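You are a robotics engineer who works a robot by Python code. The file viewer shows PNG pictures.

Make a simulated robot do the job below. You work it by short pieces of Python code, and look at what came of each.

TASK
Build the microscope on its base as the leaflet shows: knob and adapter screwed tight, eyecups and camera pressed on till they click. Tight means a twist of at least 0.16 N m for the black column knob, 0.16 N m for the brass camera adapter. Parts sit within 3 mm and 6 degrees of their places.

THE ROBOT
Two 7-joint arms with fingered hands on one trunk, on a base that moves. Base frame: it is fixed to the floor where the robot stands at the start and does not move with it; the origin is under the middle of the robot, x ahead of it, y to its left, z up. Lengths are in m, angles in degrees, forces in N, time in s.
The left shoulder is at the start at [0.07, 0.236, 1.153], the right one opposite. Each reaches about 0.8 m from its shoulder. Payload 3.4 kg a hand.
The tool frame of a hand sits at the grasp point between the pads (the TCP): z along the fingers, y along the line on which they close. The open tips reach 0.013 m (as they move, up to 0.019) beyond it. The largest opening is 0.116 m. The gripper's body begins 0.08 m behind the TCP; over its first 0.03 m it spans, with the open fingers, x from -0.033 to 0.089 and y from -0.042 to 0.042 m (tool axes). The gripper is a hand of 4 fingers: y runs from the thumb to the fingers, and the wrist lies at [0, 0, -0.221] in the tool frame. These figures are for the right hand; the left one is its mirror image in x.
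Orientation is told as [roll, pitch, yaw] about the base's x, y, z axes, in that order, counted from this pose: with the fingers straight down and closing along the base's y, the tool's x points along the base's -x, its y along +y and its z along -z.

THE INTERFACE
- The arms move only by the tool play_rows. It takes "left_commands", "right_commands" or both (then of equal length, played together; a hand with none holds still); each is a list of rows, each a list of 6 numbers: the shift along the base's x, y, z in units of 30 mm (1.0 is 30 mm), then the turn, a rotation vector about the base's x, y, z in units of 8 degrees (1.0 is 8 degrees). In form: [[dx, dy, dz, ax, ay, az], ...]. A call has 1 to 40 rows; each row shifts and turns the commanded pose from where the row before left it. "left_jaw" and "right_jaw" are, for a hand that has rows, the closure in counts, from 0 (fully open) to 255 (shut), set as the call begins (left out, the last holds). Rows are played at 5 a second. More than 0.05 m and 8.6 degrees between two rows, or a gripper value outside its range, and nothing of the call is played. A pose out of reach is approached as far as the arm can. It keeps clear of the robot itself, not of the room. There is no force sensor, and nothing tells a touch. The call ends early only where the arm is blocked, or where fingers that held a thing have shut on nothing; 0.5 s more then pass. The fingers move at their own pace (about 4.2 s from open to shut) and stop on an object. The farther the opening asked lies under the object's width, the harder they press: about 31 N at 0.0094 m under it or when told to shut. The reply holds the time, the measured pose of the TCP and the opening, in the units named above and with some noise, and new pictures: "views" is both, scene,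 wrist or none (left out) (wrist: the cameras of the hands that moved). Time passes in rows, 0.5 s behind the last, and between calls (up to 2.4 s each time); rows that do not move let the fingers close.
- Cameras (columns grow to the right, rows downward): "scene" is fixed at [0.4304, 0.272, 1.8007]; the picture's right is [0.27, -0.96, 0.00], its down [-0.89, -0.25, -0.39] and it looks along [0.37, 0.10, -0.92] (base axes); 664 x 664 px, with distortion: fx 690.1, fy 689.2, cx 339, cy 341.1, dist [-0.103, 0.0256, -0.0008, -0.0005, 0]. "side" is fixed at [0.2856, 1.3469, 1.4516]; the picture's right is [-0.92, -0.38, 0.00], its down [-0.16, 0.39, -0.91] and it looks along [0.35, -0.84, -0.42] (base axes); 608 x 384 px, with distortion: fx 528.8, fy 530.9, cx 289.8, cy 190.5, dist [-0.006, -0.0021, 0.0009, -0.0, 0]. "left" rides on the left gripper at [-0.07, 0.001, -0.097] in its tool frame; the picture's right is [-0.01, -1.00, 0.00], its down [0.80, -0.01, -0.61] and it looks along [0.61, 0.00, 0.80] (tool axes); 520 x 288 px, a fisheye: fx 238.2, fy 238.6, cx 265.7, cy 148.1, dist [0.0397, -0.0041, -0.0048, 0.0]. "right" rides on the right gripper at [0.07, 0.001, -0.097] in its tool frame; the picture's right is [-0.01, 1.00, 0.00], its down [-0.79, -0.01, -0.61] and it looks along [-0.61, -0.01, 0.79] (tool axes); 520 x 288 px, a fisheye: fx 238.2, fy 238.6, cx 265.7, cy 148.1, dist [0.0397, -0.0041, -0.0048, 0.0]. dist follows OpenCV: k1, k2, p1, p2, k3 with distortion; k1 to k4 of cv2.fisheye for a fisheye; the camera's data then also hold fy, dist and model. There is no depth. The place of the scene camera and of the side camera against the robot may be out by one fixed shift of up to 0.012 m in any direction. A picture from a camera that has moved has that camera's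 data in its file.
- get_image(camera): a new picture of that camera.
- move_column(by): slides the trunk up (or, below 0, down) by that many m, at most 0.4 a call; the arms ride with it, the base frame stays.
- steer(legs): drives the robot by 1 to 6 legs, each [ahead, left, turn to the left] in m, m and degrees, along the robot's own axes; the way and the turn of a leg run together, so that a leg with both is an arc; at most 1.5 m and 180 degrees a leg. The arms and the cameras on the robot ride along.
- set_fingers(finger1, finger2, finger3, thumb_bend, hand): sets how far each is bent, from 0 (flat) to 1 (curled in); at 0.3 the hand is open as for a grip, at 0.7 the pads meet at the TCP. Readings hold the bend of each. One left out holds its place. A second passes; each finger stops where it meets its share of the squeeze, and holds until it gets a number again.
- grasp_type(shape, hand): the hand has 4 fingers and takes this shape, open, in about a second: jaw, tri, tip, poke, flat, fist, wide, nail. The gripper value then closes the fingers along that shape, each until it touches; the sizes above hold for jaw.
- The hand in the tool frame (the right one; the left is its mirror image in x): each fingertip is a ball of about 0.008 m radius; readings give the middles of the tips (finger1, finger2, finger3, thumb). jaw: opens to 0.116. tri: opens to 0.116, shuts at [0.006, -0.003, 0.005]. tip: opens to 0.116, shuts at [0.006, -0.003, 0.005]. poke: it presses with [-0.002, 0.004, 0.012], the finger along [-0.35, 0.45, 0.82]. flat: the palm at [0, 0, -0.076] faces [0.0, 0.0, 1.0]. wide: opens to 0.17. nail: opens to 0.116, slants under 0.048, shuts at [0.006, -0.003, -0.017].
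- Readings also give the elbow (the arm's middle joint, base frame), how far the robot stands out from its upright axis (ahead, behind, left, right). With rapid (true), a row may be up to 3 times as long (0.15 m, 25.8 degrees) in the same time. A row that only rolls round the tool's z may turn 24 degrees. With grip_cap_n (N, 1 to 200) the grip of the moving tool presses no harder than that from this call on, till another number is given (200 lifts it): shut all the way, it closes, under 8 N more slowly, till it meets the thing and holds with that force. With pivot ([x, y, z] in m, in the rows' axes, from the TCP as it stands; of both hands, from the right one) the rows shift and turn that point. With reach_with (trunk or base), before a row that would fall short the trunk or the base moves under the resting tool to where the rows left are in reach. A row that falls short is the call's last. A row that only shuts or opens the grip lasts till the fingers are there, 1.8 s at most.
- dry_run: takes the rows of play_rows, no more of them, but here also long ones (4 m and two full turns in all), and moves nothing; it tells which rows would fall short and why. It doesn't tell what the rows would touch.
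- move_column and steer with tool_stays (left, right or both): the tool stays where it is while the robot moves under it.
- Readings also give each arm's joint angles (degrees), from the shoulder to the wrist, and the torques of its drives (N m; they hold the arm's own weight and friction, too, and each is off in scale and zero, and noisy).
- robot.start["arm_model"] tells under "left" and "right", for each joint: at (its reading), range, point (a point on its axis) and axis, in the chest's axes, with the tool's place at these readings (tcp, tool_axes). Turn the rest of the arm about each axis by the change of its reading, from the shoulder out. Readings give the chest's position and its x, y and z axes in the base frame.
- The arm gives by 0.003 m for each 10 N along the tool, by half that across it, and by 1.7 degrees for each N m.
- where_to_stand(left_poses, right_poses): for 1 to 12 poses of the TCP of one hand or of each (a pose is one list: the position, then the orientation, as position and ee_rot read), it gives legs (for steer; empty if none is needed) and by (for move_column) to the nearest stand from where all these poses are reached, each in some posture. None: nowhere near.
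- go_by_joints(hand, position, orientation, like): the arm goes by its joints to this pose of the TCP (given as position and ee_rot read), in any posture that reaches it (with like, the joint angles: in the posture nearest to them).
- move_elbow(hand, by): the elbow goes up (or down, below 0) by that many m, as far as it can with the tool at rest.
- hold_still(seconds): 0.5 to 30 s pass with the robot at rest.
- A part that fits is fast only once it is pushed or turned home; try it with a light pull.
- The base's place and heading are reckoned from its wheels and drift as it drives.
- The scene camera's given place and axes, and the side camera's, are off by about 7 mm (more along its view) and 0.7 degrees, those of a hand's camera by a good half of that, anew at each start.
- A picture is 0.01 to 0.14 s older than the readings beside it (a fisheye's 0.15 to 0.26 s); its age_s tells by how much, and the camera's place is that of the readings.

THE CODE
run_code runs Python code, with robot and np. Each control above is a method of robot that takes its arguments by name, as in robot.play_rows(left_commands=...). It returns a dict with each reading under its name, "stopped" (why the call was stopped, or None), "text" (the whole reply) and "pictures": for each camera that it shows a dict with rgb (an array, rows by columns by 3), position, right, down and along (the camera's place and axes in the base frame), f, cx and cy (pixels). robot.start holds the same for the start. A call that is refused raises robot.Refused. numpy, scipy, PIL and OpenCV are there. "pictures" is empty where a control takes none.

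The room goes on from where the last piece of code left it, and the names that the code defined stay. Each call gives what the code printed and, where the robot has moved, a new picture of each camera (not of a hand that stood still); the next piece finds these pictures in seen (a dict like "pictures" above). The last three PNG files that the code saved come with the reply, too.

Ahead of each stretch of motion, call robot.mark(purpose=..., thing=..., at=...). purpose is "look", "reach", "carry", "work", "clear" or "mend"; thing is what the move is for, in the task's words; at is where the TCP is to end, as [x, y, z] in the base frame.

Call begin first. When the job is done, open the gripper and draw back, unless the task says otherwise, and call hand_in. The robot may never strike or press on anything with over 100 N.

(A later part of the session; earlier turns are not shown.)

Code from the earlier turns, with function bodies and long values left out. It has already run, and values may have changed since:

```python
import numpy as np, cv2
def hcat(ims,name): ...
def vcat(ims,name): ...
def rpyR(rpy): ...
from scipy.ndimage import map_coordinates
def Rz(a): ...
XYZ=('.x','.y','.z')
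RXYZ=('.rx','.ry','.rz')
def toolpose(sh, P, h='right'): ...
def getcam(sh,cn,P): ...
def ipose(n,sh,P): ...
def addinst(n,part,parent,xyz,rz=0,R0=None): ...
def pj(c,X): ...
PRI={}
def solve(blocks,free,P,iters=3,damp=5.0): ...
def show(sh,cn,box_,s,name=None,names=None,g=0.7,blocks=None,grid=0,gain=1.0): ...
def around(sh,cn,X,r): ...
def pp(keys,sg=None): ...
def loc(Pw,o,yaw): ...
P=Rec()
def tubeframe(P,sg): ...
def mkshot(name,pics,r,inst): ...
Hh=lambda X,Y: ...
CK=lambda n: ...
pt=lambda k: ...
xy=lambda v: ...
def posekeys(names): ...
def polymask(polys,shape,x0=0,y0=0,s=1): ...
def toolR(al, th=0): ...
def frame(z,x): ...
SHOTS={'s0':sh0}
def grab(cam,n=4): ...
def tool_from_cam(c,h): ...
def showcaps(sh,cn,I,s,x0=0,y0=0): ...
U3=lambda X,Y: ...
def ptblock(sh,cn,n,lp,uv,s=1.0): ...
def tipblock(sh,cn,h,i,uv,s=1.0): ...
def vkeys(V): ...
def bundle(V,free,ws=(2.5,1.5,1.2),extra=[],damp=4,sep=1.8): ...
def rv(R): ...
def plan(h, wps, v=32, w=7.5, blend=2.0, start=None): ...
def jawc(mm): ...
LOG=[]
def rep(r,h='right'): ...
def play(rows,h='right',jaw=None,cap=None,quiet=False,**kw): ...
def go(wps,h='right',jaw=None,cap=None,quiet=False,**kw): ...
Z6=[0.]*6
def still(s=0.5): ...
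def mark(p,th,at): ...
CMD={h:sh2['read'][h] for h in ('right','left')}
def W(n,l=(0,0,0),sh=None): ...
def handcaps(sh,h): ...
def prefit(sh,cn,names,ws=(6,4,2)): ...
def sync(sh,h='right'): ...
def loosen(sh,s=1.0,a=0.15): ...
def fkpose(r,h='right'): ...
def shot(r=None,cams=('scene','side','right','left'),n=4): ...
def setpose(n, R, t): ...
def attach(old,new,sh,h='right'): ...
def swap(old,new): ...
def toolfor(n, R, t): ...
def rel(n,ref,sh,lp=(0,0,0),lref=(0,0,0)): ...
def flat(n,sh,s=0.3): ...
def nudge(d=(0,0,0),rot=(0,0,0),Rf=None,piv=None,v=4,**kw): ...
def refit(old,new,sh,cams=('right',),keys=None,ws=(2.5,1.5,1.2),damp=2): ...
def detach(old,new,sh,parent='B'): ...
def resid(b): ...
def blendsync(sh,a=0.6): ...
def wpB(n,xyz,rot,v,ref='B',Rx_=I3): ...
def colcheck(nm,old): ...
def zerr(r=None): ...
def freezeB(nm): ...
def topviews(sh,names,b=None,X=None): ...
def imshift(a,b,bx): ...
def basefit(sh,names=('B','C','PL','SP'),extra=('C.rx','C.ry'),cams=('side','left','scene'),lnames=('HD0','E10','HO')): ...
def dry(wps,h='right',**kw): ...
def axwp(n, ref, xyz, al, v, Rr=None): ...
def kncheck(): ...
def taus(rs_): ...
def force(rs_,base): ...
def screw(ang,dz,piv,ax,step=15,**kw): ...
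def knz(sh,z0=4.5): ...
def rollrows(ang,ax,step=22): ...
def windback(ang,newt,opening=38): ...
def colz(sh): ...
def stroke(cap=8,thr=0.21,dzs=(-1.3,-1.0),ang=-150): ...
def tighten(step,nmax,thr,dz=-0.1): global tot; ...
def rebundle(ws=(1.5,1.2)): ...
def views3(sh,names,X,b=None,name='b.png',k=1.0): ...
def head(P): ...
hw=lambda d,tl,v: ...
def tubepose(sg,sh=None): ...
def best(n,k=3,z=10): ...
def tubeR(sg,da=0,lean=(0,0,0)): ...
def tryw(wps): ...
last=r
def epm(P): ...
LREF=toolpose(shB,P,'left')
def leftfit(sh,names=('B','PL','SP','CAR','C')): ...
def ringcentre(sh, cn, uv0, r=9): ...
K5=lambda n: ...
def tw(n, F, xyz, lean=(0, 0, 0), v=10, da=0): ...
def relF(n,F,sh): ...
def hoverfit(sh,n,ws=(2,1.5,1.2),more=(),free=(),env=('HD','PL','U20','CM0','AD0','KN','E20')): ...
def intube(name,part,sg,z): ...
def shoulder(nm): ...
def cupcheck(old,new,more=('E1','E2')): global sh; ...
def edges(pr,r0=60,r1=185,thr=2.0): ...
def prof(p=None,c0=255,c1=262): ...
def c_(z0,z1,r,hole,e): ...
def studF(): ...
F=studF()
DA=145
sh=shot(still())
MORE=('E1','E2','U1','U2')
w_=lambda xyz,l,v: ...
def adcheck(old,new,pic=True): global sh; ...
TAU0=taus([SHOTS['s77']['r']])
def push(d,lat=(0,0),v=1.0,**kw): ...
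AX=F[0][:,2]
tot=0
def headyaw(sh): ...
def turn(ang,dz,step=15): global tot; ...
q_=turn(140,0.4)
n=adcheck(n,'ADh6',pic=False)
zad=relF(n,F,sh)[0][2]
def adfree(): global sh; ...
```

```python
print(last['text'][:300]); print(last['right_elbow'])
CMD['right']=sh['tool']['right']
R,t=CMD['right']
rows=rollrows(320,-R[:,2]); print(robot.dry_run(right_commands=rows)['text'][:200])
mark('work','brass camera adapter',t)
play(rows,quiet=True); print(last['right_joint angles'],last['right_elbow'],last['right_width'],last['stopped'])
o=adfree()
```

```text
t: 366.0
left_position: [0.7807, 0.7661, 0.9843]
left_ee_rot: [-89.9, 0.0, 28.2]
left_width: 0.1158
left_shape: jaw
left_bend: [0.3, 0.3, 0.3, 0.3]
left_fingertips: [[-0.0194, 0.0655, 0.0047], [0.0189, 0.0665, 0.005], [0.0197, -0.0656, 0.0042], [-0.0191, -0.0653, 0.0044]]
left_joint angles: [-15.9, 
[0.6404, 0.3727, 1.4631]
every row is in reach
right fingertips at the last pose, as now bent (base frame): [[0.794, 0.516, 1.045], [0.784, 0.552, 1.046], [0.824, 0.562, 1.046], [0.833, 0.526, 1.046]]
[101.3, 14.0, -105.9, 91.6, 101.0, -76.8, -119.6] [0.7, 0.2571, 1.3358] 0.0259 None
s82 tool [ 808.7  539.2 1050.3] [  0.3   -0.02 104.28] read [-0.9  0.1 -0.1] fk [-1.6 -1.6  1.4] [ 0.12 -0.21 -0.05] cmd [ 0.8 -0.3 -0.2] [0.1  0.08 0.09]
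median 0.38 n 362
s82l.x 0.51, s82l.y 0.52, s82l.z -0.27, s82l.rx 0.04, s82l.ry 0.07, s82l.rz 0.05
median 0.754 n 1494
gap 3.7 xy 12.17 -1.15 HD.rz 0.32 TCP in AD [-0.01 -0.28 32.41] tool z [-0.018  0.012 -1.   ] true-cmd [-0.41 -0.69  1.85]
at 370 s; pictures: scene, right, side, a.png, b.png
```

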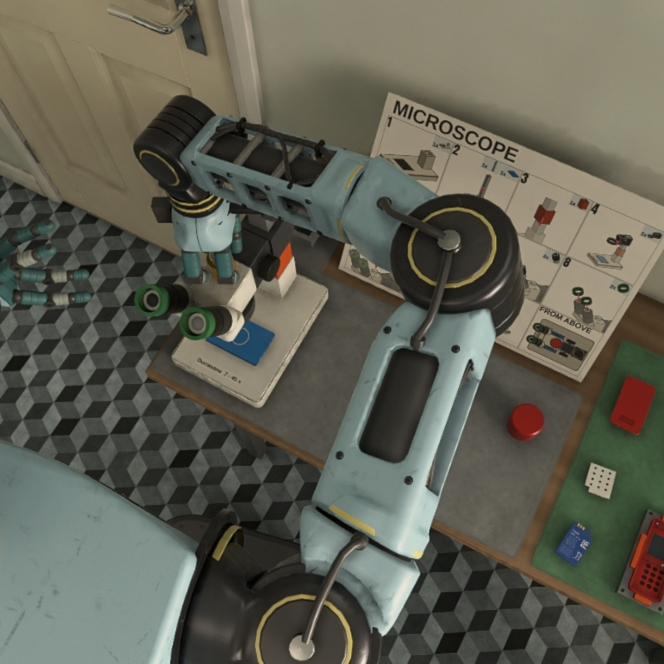

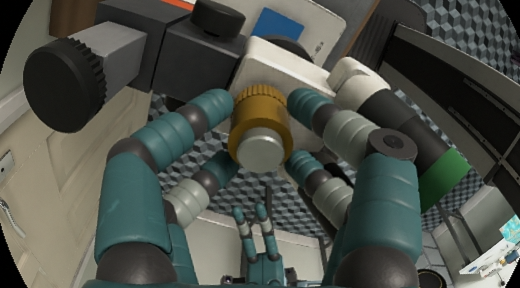

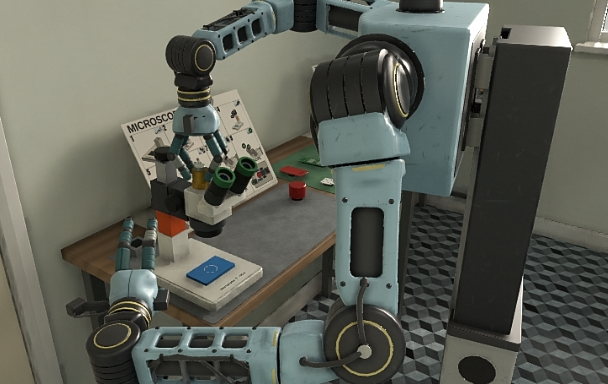

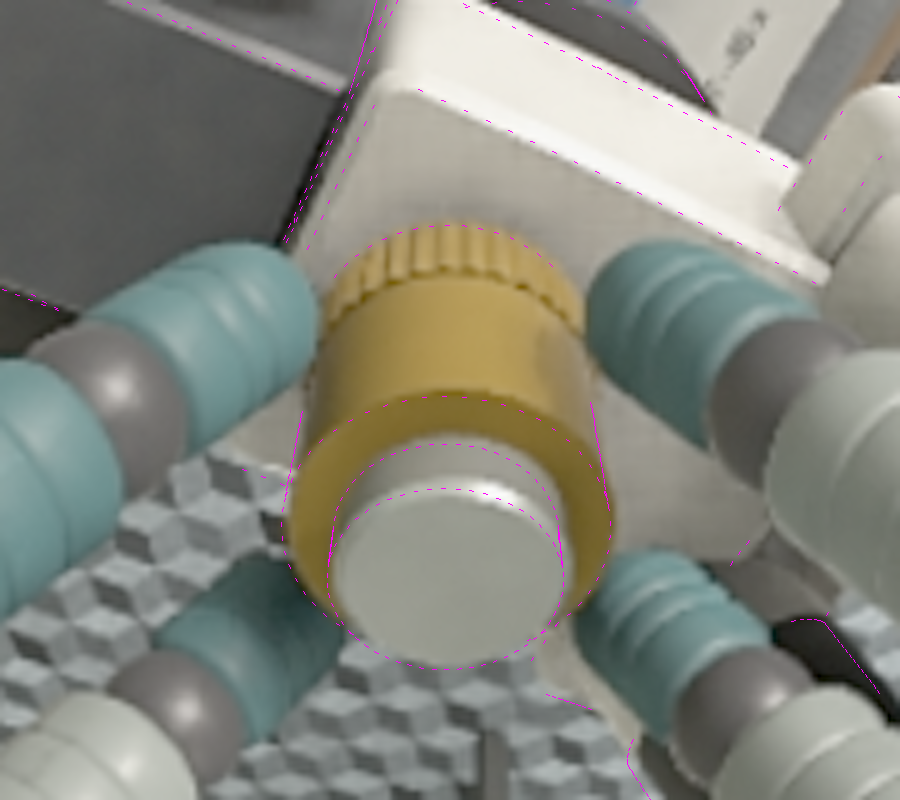

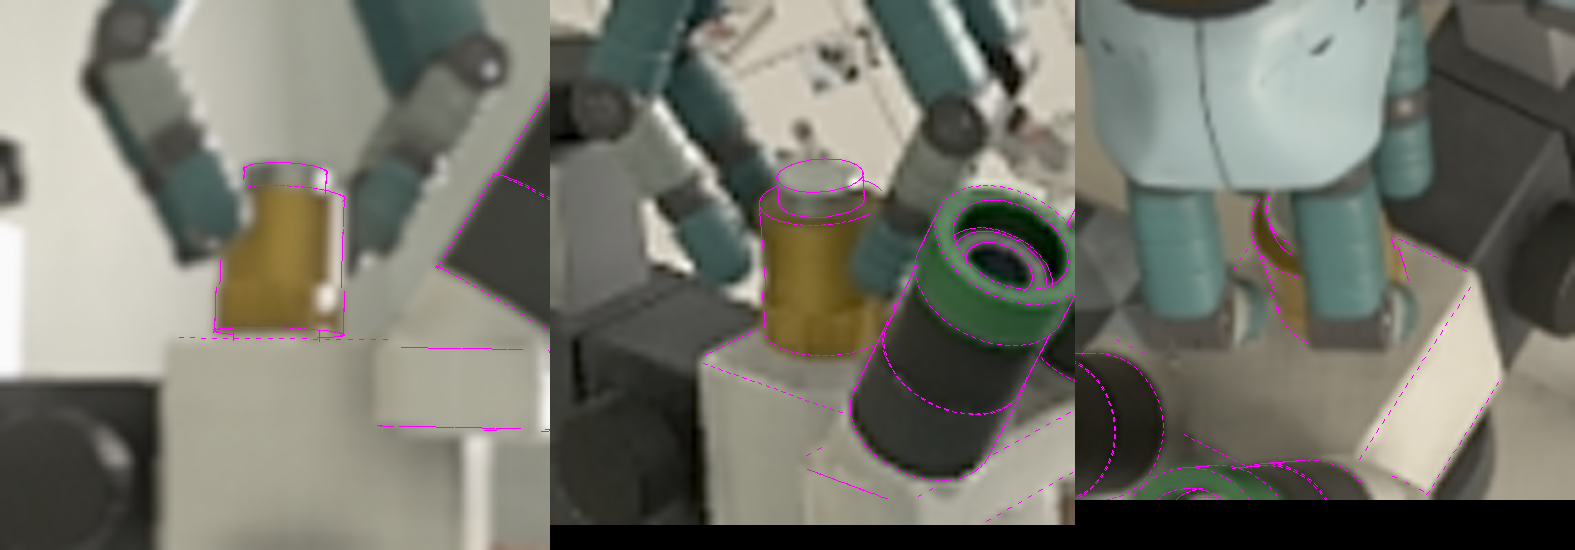

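```python
def adgap(sh):
    # height of the adapter's lower edge over the head's top, in the left camera
    c=getcam(sh,'left',P); zs=np.arange(-4,12,0.25); o=[]
    for x in np.arange(2,13,1.0):
        y=np.sqrt(16.8**2-x*x); pts=np.array([F[1]+F[0]@np.array([x,y,z]) for z in zs]); uv=pj(c,pts)
        im=sh['pics']['left']['rgbf']; g=(im[...,0]-im[...,2])/(im.sum(2)+1); o.append(map_coordinates(g,[uv[:,1],uv[:,0]],order=3))
    p=np.mean(o,0); th=(p[:8].mean()+p[-12:].mean())/2; i=np.argmax(p>th); return round(float(zs[i-1]+0.25*(th-p[i-1])/(p[i]-p[i-1])),2)
print([(k,adgap(SHOTS[k])) for k in ('s77','s78','s79','s80','s81','s82')])
TAU0=taus([last])
play([Z6],jaw=255,cap=8,quiet=True); print(last['right_width'],last['right_fingertips'])
for a_,d_ in ((135,1.2),(135,0.5)):
    q_=turn(a_,d_)
    if q_>0.2: break
sh=shot(last); leftfit(sh); headyaw(sh); print(adgap(sh))
```

```text
[('s77', 6.05), ('s78', 3.99), ('s79', 3.45), ('s80', 3.35), ('s81', 3.46), ('s82', 3.16)]
0.0081 [[0.0184, 0.011, 0.0036], [-0.019, 0.0109, 0.0036], [-0.0194, -0.0118, 0.0038], [0.0193, -0.0112, 0.004]]
435 J7 15.7 tq [-0.11, -0.07, 0.15] F [-2.3 -0.1  2.5] pos [-1.7  0.1 33.2] cmd [ 0.1 -0.8 33.1] w 0.0094 None
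570 J7 143.6 tq [-0.15, -0.01, 0.09] F [-5.6  0.1  2.7] pos [-1.4 -0.3 32.8] cmd [ 0.1 -0.8 32.6] w 0.0093 None
s83 tool [ 809.2  539.  1048.8] [   1.65   -0.45 -166.06] read [-1.   0.6 -0.3] fk [-2.3 -1.   0.5] [ 0.1  -0.11  0.09] cmd [ 0.3 -0.2 -0.5] [ 0.07 -0.12  0.42]
median 0.356 n 360
s83l.x 0.25, s83l.y 0.49, s83l.z -0.06, s83l.rx 0.05, s83l.ry 0.03, s83l.rz 0.03
median 0.75 n 261
HD.rz -0.03
2.86
at 377 s; pictures: scene, right, side
```

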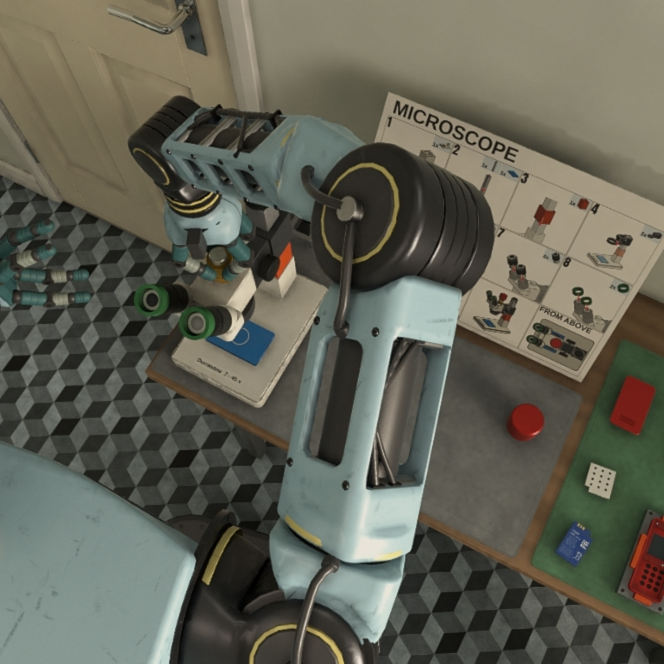

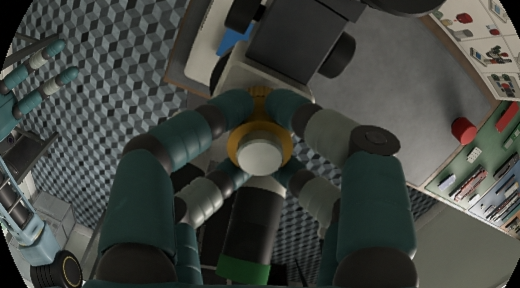

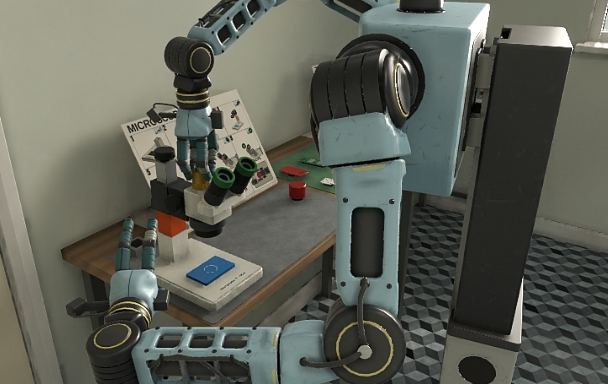

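```python
def rewind(ang,xy=(-0.3,-0.4),z=None,opening=23):
    R,t=CMD['right']; zz=(F[0].T@(t-F[1]))[2] if z is None else z
    newt=F[1]+F[0]@np.array([xy[0],xy[1],zz])
    rows=rollrows(ang,-R[:,2]); d=(newt-t)/30/len(rows)
    c=np.cross(-R[:,2],AX); fix=np.degrees(c)/8
    rows=[Z6]+[[float(v) for v in d]+r_[3:] for r_ in rows]
    if np.linalg.norm(fix)*8>0.4: rows.append([0.,0.,0.]+[float(v) for v in fix])
    try: return play(rows,jaw=jawc(opening),quiet=True)
    except robot.Refused as e:
        print('refused',str(e)[:100]); return play(rows,jaw=jawc(opening),rapid=True,quiet=True)
def fullstroke(back,parts,gap,thr=0.2):
    global TAU0,sh
    rewind(back,z=gap+29.5); TAU0=taus([last]); print('J7',last['right_joint angles'][6],last['right_width'],last['stopped'],(F[0].T@(np.array(last['right_position'])*1000-F[1])).round(1))
    assert last['right_width']>0.02 and np.linalg.norm(rv(rpyR(last['right_ee_rot'])@CMD['right'][0].T))<3
    play([Z6],jaw=255,cap=8,quiet=True); print(last['right_width'],last['right_fingertips'])
    for a_,d_ in parts:
        q_=turn(a_,d_)
        if q_>thr: break
    sh=shot(last); leftfit(sh); headyaw(sh); g=adgap(sh); print('GAP',g); return q_,g
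q_,gap=fullstroke(300,((150,1.2),(148,0.4)),2.86)
if q_<0.2 and gap>1.6 and abs(P['HD.rz'])<1.5: q_,gap=fullstroke(298,((100,1.1),(100,0.3),(98,0.2)),gap)
views3(sh,['HD']+list(MORE),F[1]+F[0][:,2]*20)
```

```text
J7 -148.6 0.0254 None [-0.4  0.2 32.5]
0.002 [[0.0188, 0.0122, 0.0047], [-0.0196, 0.01, 0.005], [-0.0185, -0.0094, 0.0038], [0.0189, -0.0081, 0.0055]]
720 J7 0.6 tq [0.7, 0.06, 0.13] F [ 1.4 -0.7  2.8] pos [-0.7 -0.5 31.1] cmd [-0.3 -0.4 31.2] w 0.0014 None
868 J7 143.5 tq [-0.17, -0.11, 0.13] F [-5.7 -0.2  3. ] pos [-1.4 -0.2 31.2] cmd [-0.3 -0.4 30.8] w 0.0014 None
s84 tool [ 808.   540.1 1047.5] [   0.59    0.44 -163.57] read [ 0.3 -0.4 -0.6] fk [-2.1 -1.8  0.1] [ 0.06 -0.19 -0.07] cmd [ 1.3 -0.9 -1. ] [-0.12 -0.11 -0.05]
median 0.342 n 359
s84l.x 0.22, s84l.y 0.62, s84l.z -0.03, s84l.rx 0.05, s84l.ry 0.02, s84l.rz 0.03
median 0.737 n 256
HD.rz -0.15
GAP 2.76
J7 -148.4 0.0239 None [ 0.2  0.5 32.7]
0.0091 [[0.019, 0.0115, 0.0028], [-0.0194, 0.0114, 0.0038], [-0.0193, -0.01, 0.0037], [0.0193, -0.0104, 0.0043]]
968 J7 -48.8 tq [0.23, -0.26, 0.07] F [-0.9  1.2  1.1] pos [-0.1 -0.1 31. ] cmd [-0.3 -0.4 31.2] w 0.0078 None
1068 J7 49.0 tq [-0.1, -0.06, 0.19] F [-3.8 -0.5 -0.4] pos [-0.  -0.6 31.9] cmd [-0.3 -0.4 30.9] w 0.0077 None
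1166 J7 138.3 tq [2.01, -0.28, 3.48] F [-1.9  2.2 -1.3] pos [ 0.6  0.3 30.8] cmd [-0.3 -0.4 30.7] w 0.0067 None
s85 tool [ 810.3  539.9 1048. ] [   0.59    0.28 -157.64] read [ 0.  -0.2 -1.4] fk [-1.5 -1.9  1.2] [ 0.15 -0.25  0.03] cmd [-1.  -0.7 -1.6] [-0.06 -0.27 -5.98]
median 1.172 n 207
s85l.x -0.61, s85l.y 0.04, s85l.z 0.62, s85l.rx -0.04, s85l.ry -0.02, s85l.rz -0.06
median 0.984 n 156
HD.rz 0.21
GAP 8.17
at 402 s; pictures: scene, right, side, b.png
```

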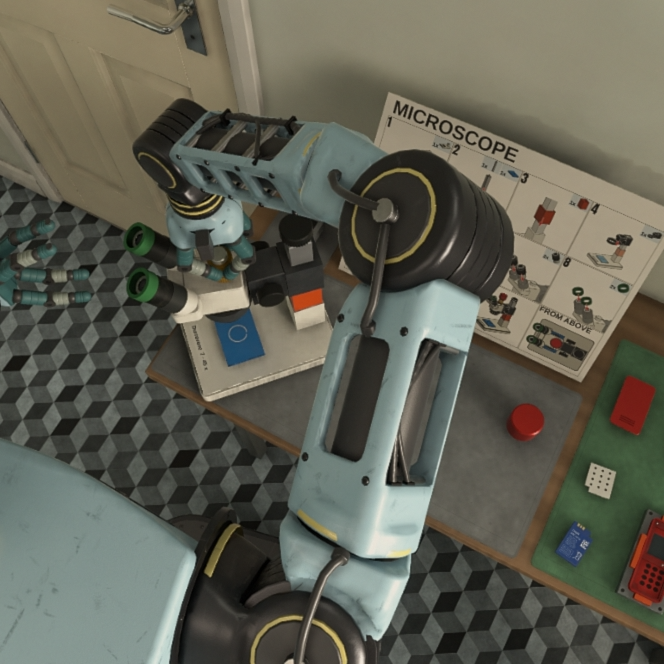

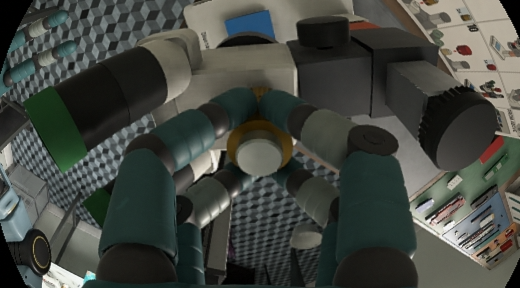

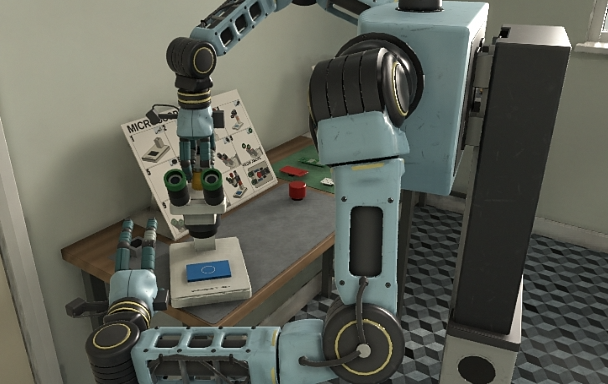

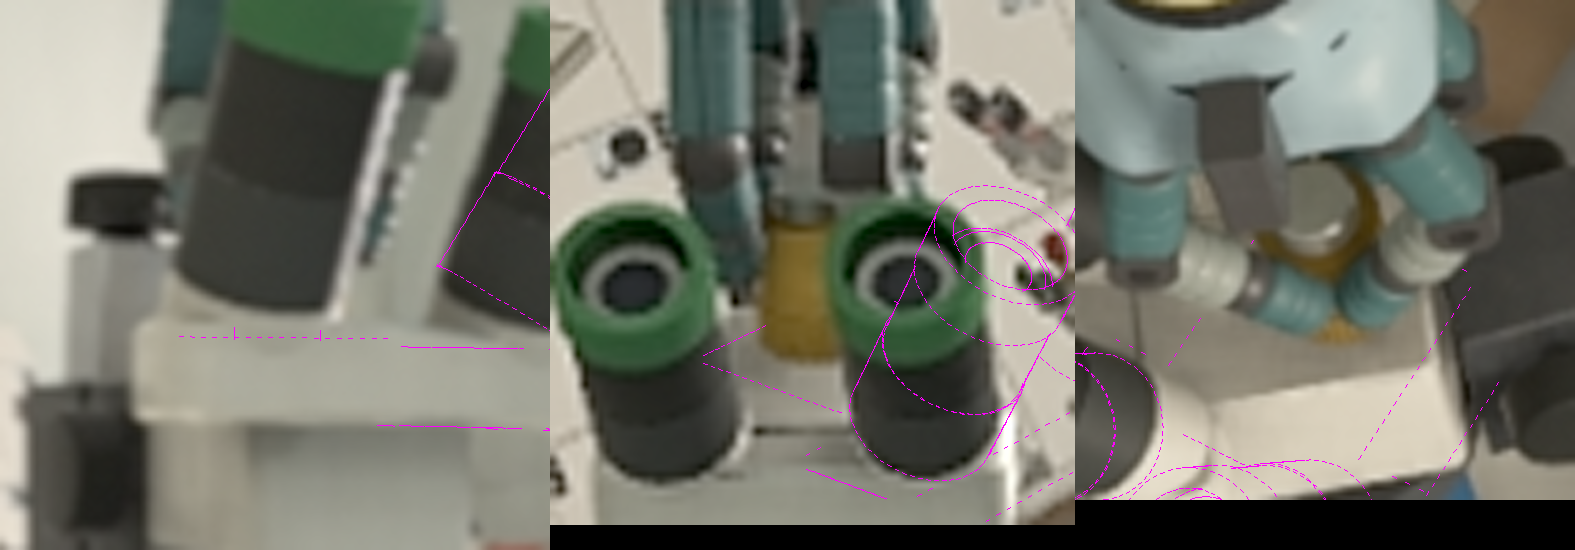

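```python
s84=SHOTS['s84']; s85=sh
hcat([show(s_,'scene',(110,130,430,450),2.5,names=[],g=0.7) for s_ in (SHOTS['s73'],s85)],'a.png')
hcat([show(s_,'side',(50,80,330,330),2.8,names=[],g=0.7) for s_ in (s84,s85)],'b.png')
vcat([show(s85,'left',(0,0,520,288),2.4,names=[],g=0.7),show(s85,'right',(0,0,520,288),2.4,names=[],g=0.6)],'c.png')
print('leaflet scene',imshift(SHOTS['s73']['pics']['scene'],s85['pics']['scene'],(520,130,640,330)),'leaflet side',imshift(s84['pics']['side'],s85['pics']['side'],(118,105,170,145)),imshift(s84['pics']['side'],s85['pics']['side'],(228,88,280,150)))
print({k:round(P[k],1) for k in P if k.startswith('b.')},last['right_joint torques'])
```

```text
leaflet scene (array([0.01, 0.  ], dtype=float32), 0.987) leaflet side (array([-0.35,  0.3 ], dtype=float32), 0.918) (array([ 0., -0.], dtype=float32), 1.0)
{'b.h': np.float64(19.6), 'b.xb': np.float64(28.7), 'b.xf': np.float64(-190.7), 'b.hy': np.float64(78.8), 'b.sh': np.float64(85.3), 'b.so': np.float64(23.0), 'b.si': np.float64(15.1), 'b.rx': np.float64(-110.5), 'b.rhx': np.float64(29.1), 'b.rhy': np.float64(45.3), 'b.rz': np.float64(21.9)} [12.62, 4.09, 4.62, -4.68, 2.01, -0.28, 3.48]
at 402 s; pictures: a.png, b.png, c.png
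```

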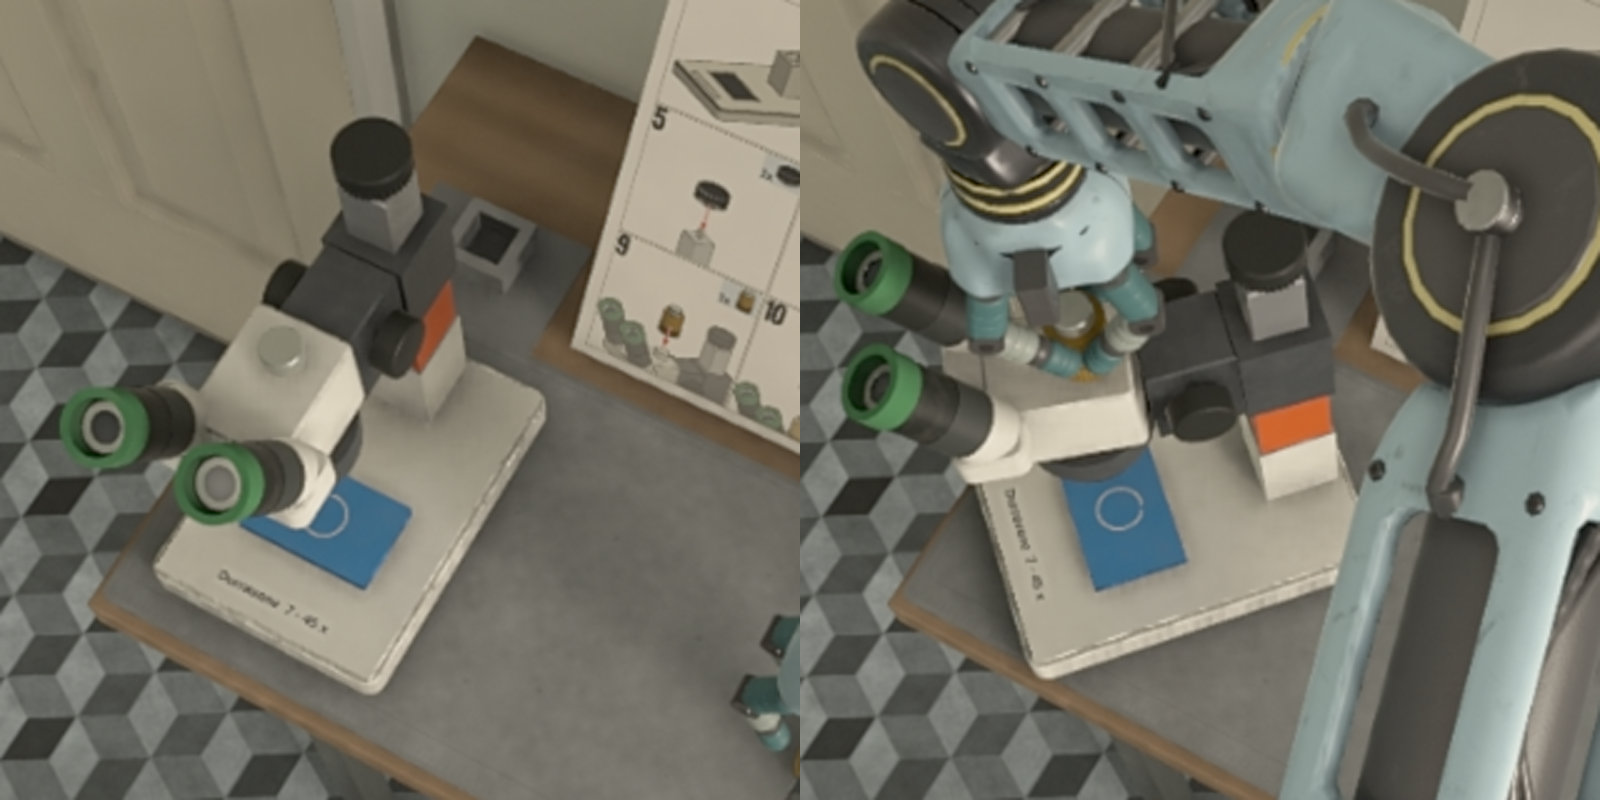

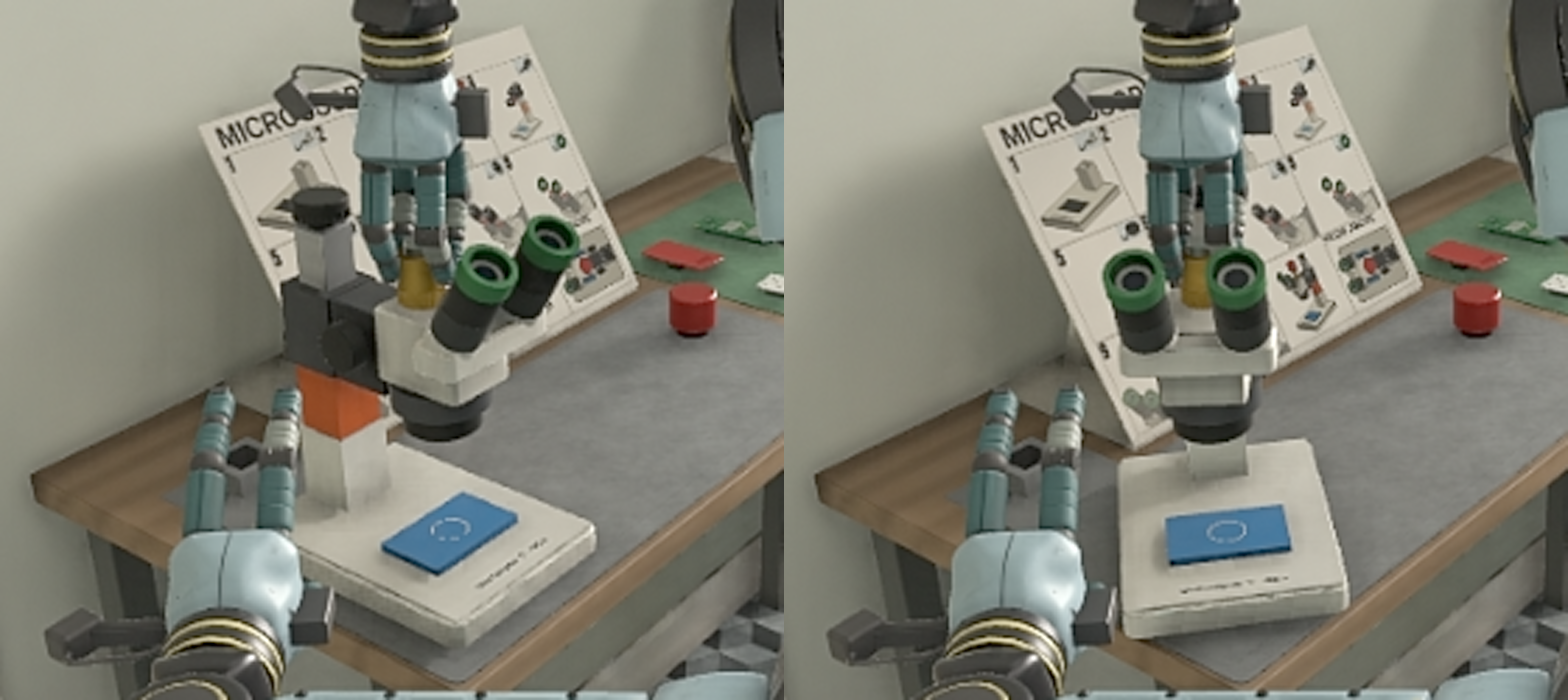

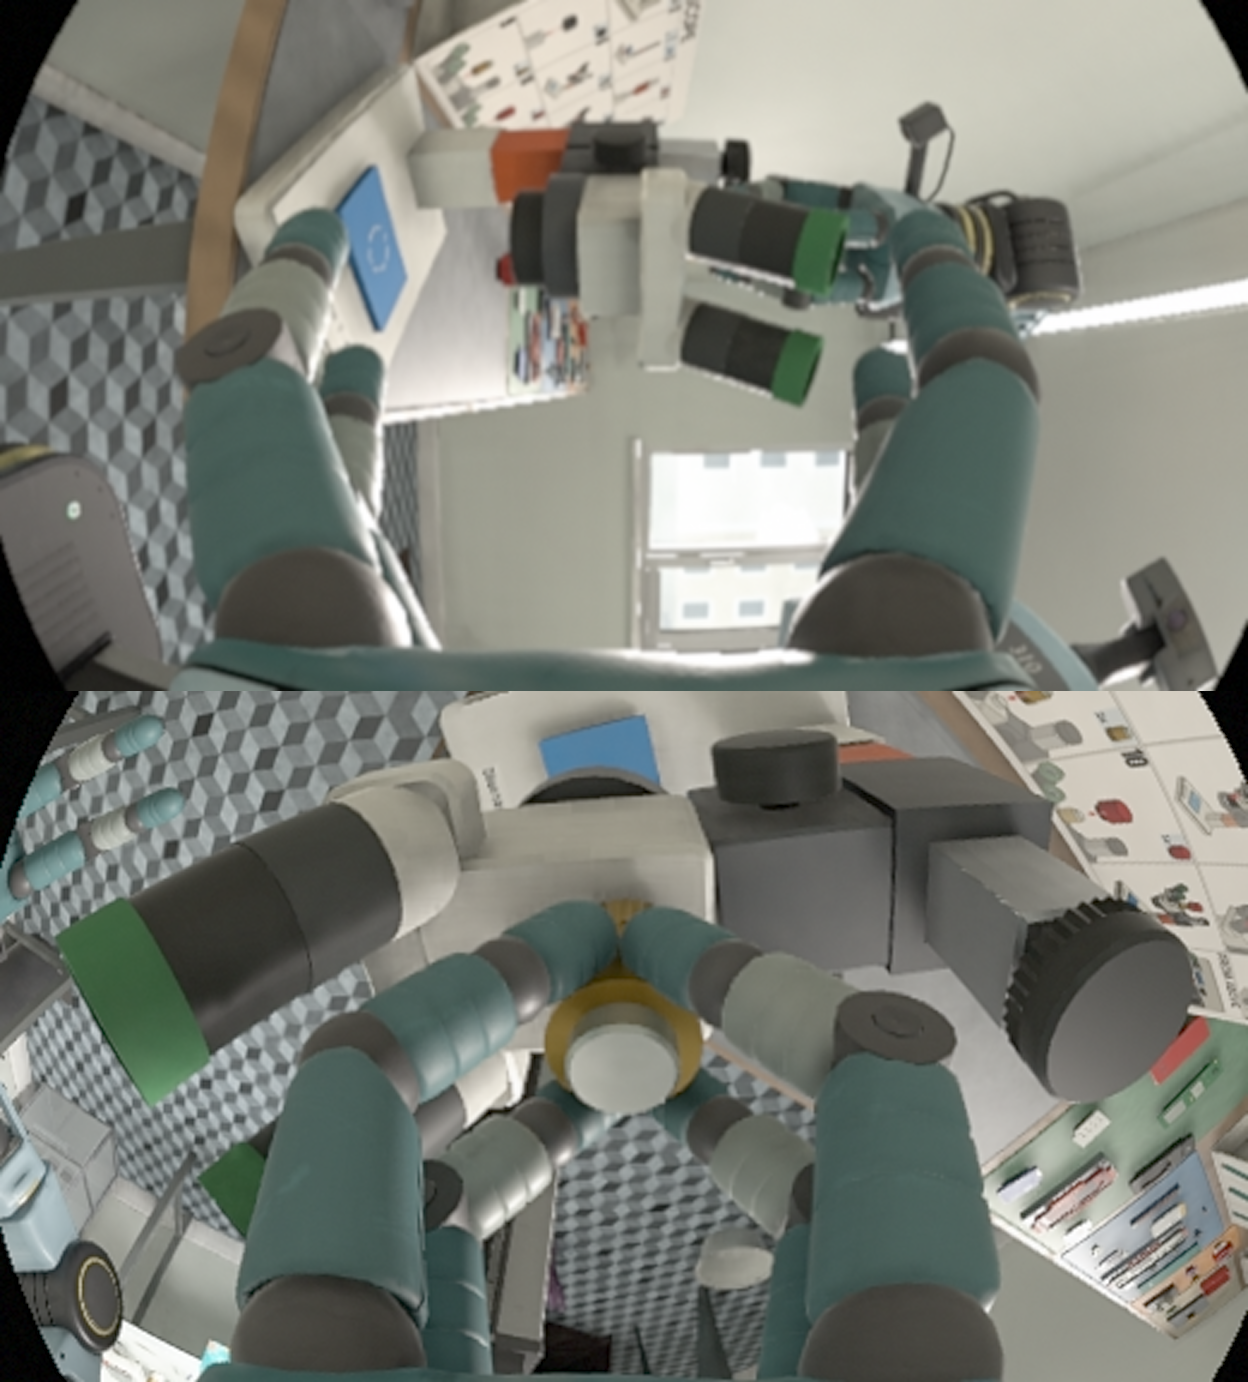

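```python
BOLD=(P['B.x'],P['B.y'],P['B.rz']); STUD0=F[1].copy(); print(BOLD,[P['B0'+k] for k in ('.x','.y','.rz')])
sh=s85; sh['tool']['left']=LREF
for k in XYZ+RXYZ: P[sh['name']+'l'+k]=P['s84l'+k]
P['AD.x'],P['AD.y'],P['AD.z']=12.5,0,P['hd.h1']+2
d=-47; c2=STUD0+Rz(d)@(W('B')-STUD0); P['B.x'],P['B.y'],P['B.rz']=c2[0],c2[1],BOLD[2]+d; P['HD.rz']=-7
bl=[ptblock(sh,'scene','U2',(0,0,15),np.array([110+(868-800)/2.5,130+270/2.5])),ptblock(sh,'scene','U1',(0,0,15),np.array([110+(874-800)/2.5,130+384/2.5])),ptblock(sh,'scene','KN',(0,0,P['kn.h']),np.array([110+(1264-800)/2.5,130+238/2.5])),ptblock(sh,'scene','PL',(0,0,P['pl.h']),np.array([110+(1119-800)/2.5,130+509/2.5])),
    ptblock(sh,'side','U2',(0,0,15),np.array([50+(1131-784)/2.8,80+273/2.8])),ptblock(sh,'side','U1',(0,0,15),np.array([50+(1237-784)/2.8,80+272/2.8]))]
solve(bl,['B.x','B.y','B.rz','HD.rz'],P,iters=5,damp=20); pp(['B.x','B.y','B.rz','HD.rz'])
ALL=['B','PL','SP','C','CAR','KN','HD','E1','E2','U1','U2','AD']
def allfit(sh,ws=(5,3,2,1.2),free=('B.x','B.y','B.rz','HD.rz','HD.x','HD.y','HD.z','CAR.rz','AD.z'),cams=('scene','side','left','right'),names=None):
    b,s=bundle([(sh,c,[x for x in (names or ALL) if x in sh['inst']]) for c in cams],list(free)+CK(sh['name']+'r')+(CK(sh['name']+'l') if 'left' in cams else []),ws=ws,damp=3); pp(list(free),s); return b
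print(P['CAR.rz'],P['SP.rz'],P['C.rz'],P['PL.rz'])
b=allfit(sh)
hcat([show(sh,'scene',(110,190,350,420),3.3,g=0.7),show(sh,'side',(140,130,290,320),4,g=0.7)],'a.png'); show(sh,'right',(0,0,520,288),2.6,'b.png',g=0.6)
print(type(LOG),len(LOG))
for r_ in LOG:
    r_=r_ if isinstance(r_,dict) else r_[-1]
    if isinstance(r_,dict) and 170<r_['t']<205: print(r_['t'],r_['right_joint angles'][6],r_['right_joint torques'][6],r_['right_width'])
```

```text
(np.float64(906.7831214769875), np.float64(517.3301491848841), np.float64(-12.858985916924253)) [np.float64(907.9295897226029), np.float64(519.3644806864858), np.float64(-12.646745778304407)]
B.x 867.93, B.y 455.63, B.rz -54.28, HD.rz -12.07
-0.1174108921736493 0 -0.31780406081997997 0.08214784101674116
median 0.713 n 2071
B.x 866.47(0.11), B.y 456.78(0.11), B.rz -54.63(0.13), HD.rz -7.37(0.09), HD.x -109.92(0.09), HD.y -3.01(0.11), HD.z -18.37(0.09), CAR.rz -3.22(0.13), AD.z 97.91(0.15)
<class 'list'> 215
at 402 s; pictures: a.png, b.png
```

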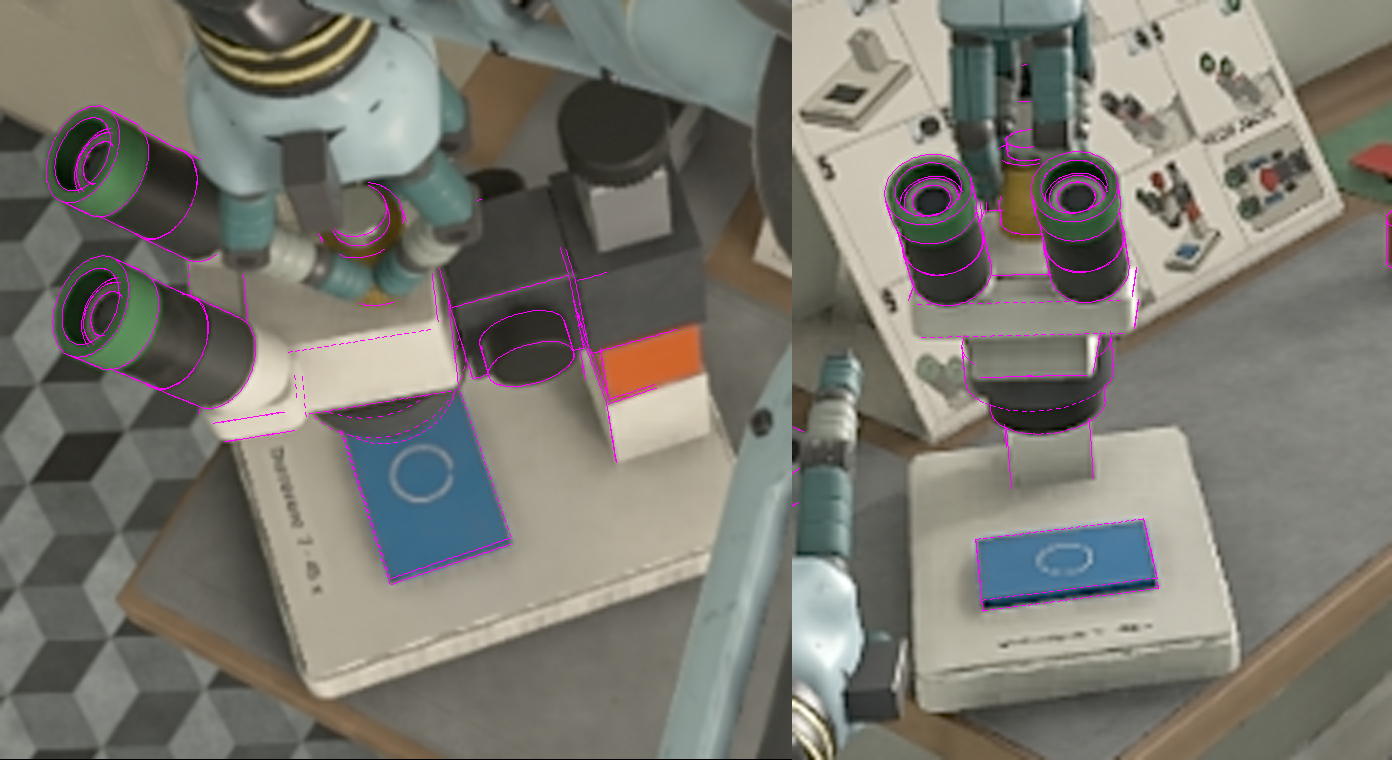

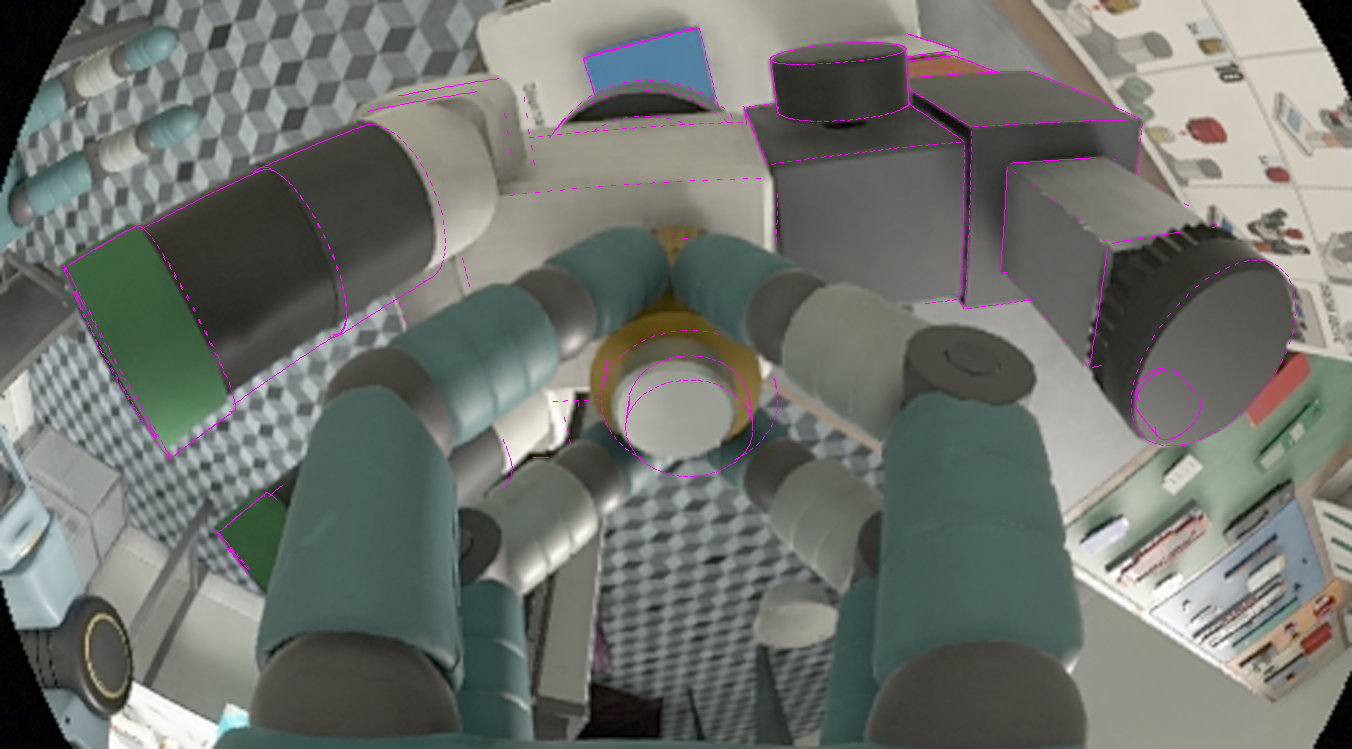

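```python
print(str(LOG[100])[:300])
mark('mend','brass camera adapter',CMD['right'][1])
r1=screw(6,0,CMD['right'][1],AX,step=3)
sh=shot(last); s86=sh; sh['tool']['left']=LREF
for k in XYZ+RXYZ: P[sh['name']+'l'+k]=P['s84l'+k]; PRI[sh['name']+'l'+k]=(P['s84l'+k],0.4 if k in XYZ else 0.05)
b=allfit(sh,free=('B.x','B.y','B.rz','HD.rz','HD.x','HD.y','HD.z','HD.rx','HD.ry','CAR.rz','C.rz','AD.z'))
hcat([show(sh,'scene',(110,190,350,420),3.3,g=0.7),show(sh,'side',(140,130,290,320),4,g=0.7)],'a.png'); show(sh,'right',(0,0,520,288),2.6,'b.png',g=0.6)
```

```text
({'stopped': None, 'text': "t: 194.9\nleft_position: [0.8402, 0.7654, 0.9852]\nleft_ee_rot: [-89.9, 0.0, 28.2]\nleft_width: 0.1158\nleft_shape: jaw\nleft_bend: [0.3, 0.3, 0.3, 0.3]\nleft_fingertips: [[-0.0194, 0.0655, 0.0047], [0.0189, 0.0665, 0.005], [0.0197, -0.0656, 0.0042], [-0.0191, -0.0653, 0.
t 403.0 stop None pos [ 809.4  538.4 1047.6] err [ 0.1 -0.8  1.2] [-0.16  0.08  2.32] w 0.0064 q [115.3, 7.4, -122.6, 92.3, 116.1, -63.1, 136.4] tau [12.1, 2.41, 6.02, -4.1, 0.82, -0.14, 1.44]
s86 tool [ 809.2  538.2 1048. ] [   0.86    0.26 -155.4 ] read [ 0.2  0.2 -0.4] fk [-2.6 -0.9  0.7] [ 0.09 -0.17  0.13] cmd [ 0.1  1.  -1.5] [ 0.13 -0.13 -2.22]
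median 0.636 n 2111
B.x 866.28(0.11), B.y 456.44(0.10), B.rz -54.70(0.13), HD.rz -6.97(0.09), HD.x -109.88(0.19), HD.y -0.22(0.15), HD.z -18.31(0.10), HD.rx -0.11(0.07), HD.ry -0.21(0.08), CAR.rz -2.10(0.13), C.rz 0.09(0.43), AD.z 96.85(0.17)
at 403 s; pictures: scene, side, a.png, b.png
```

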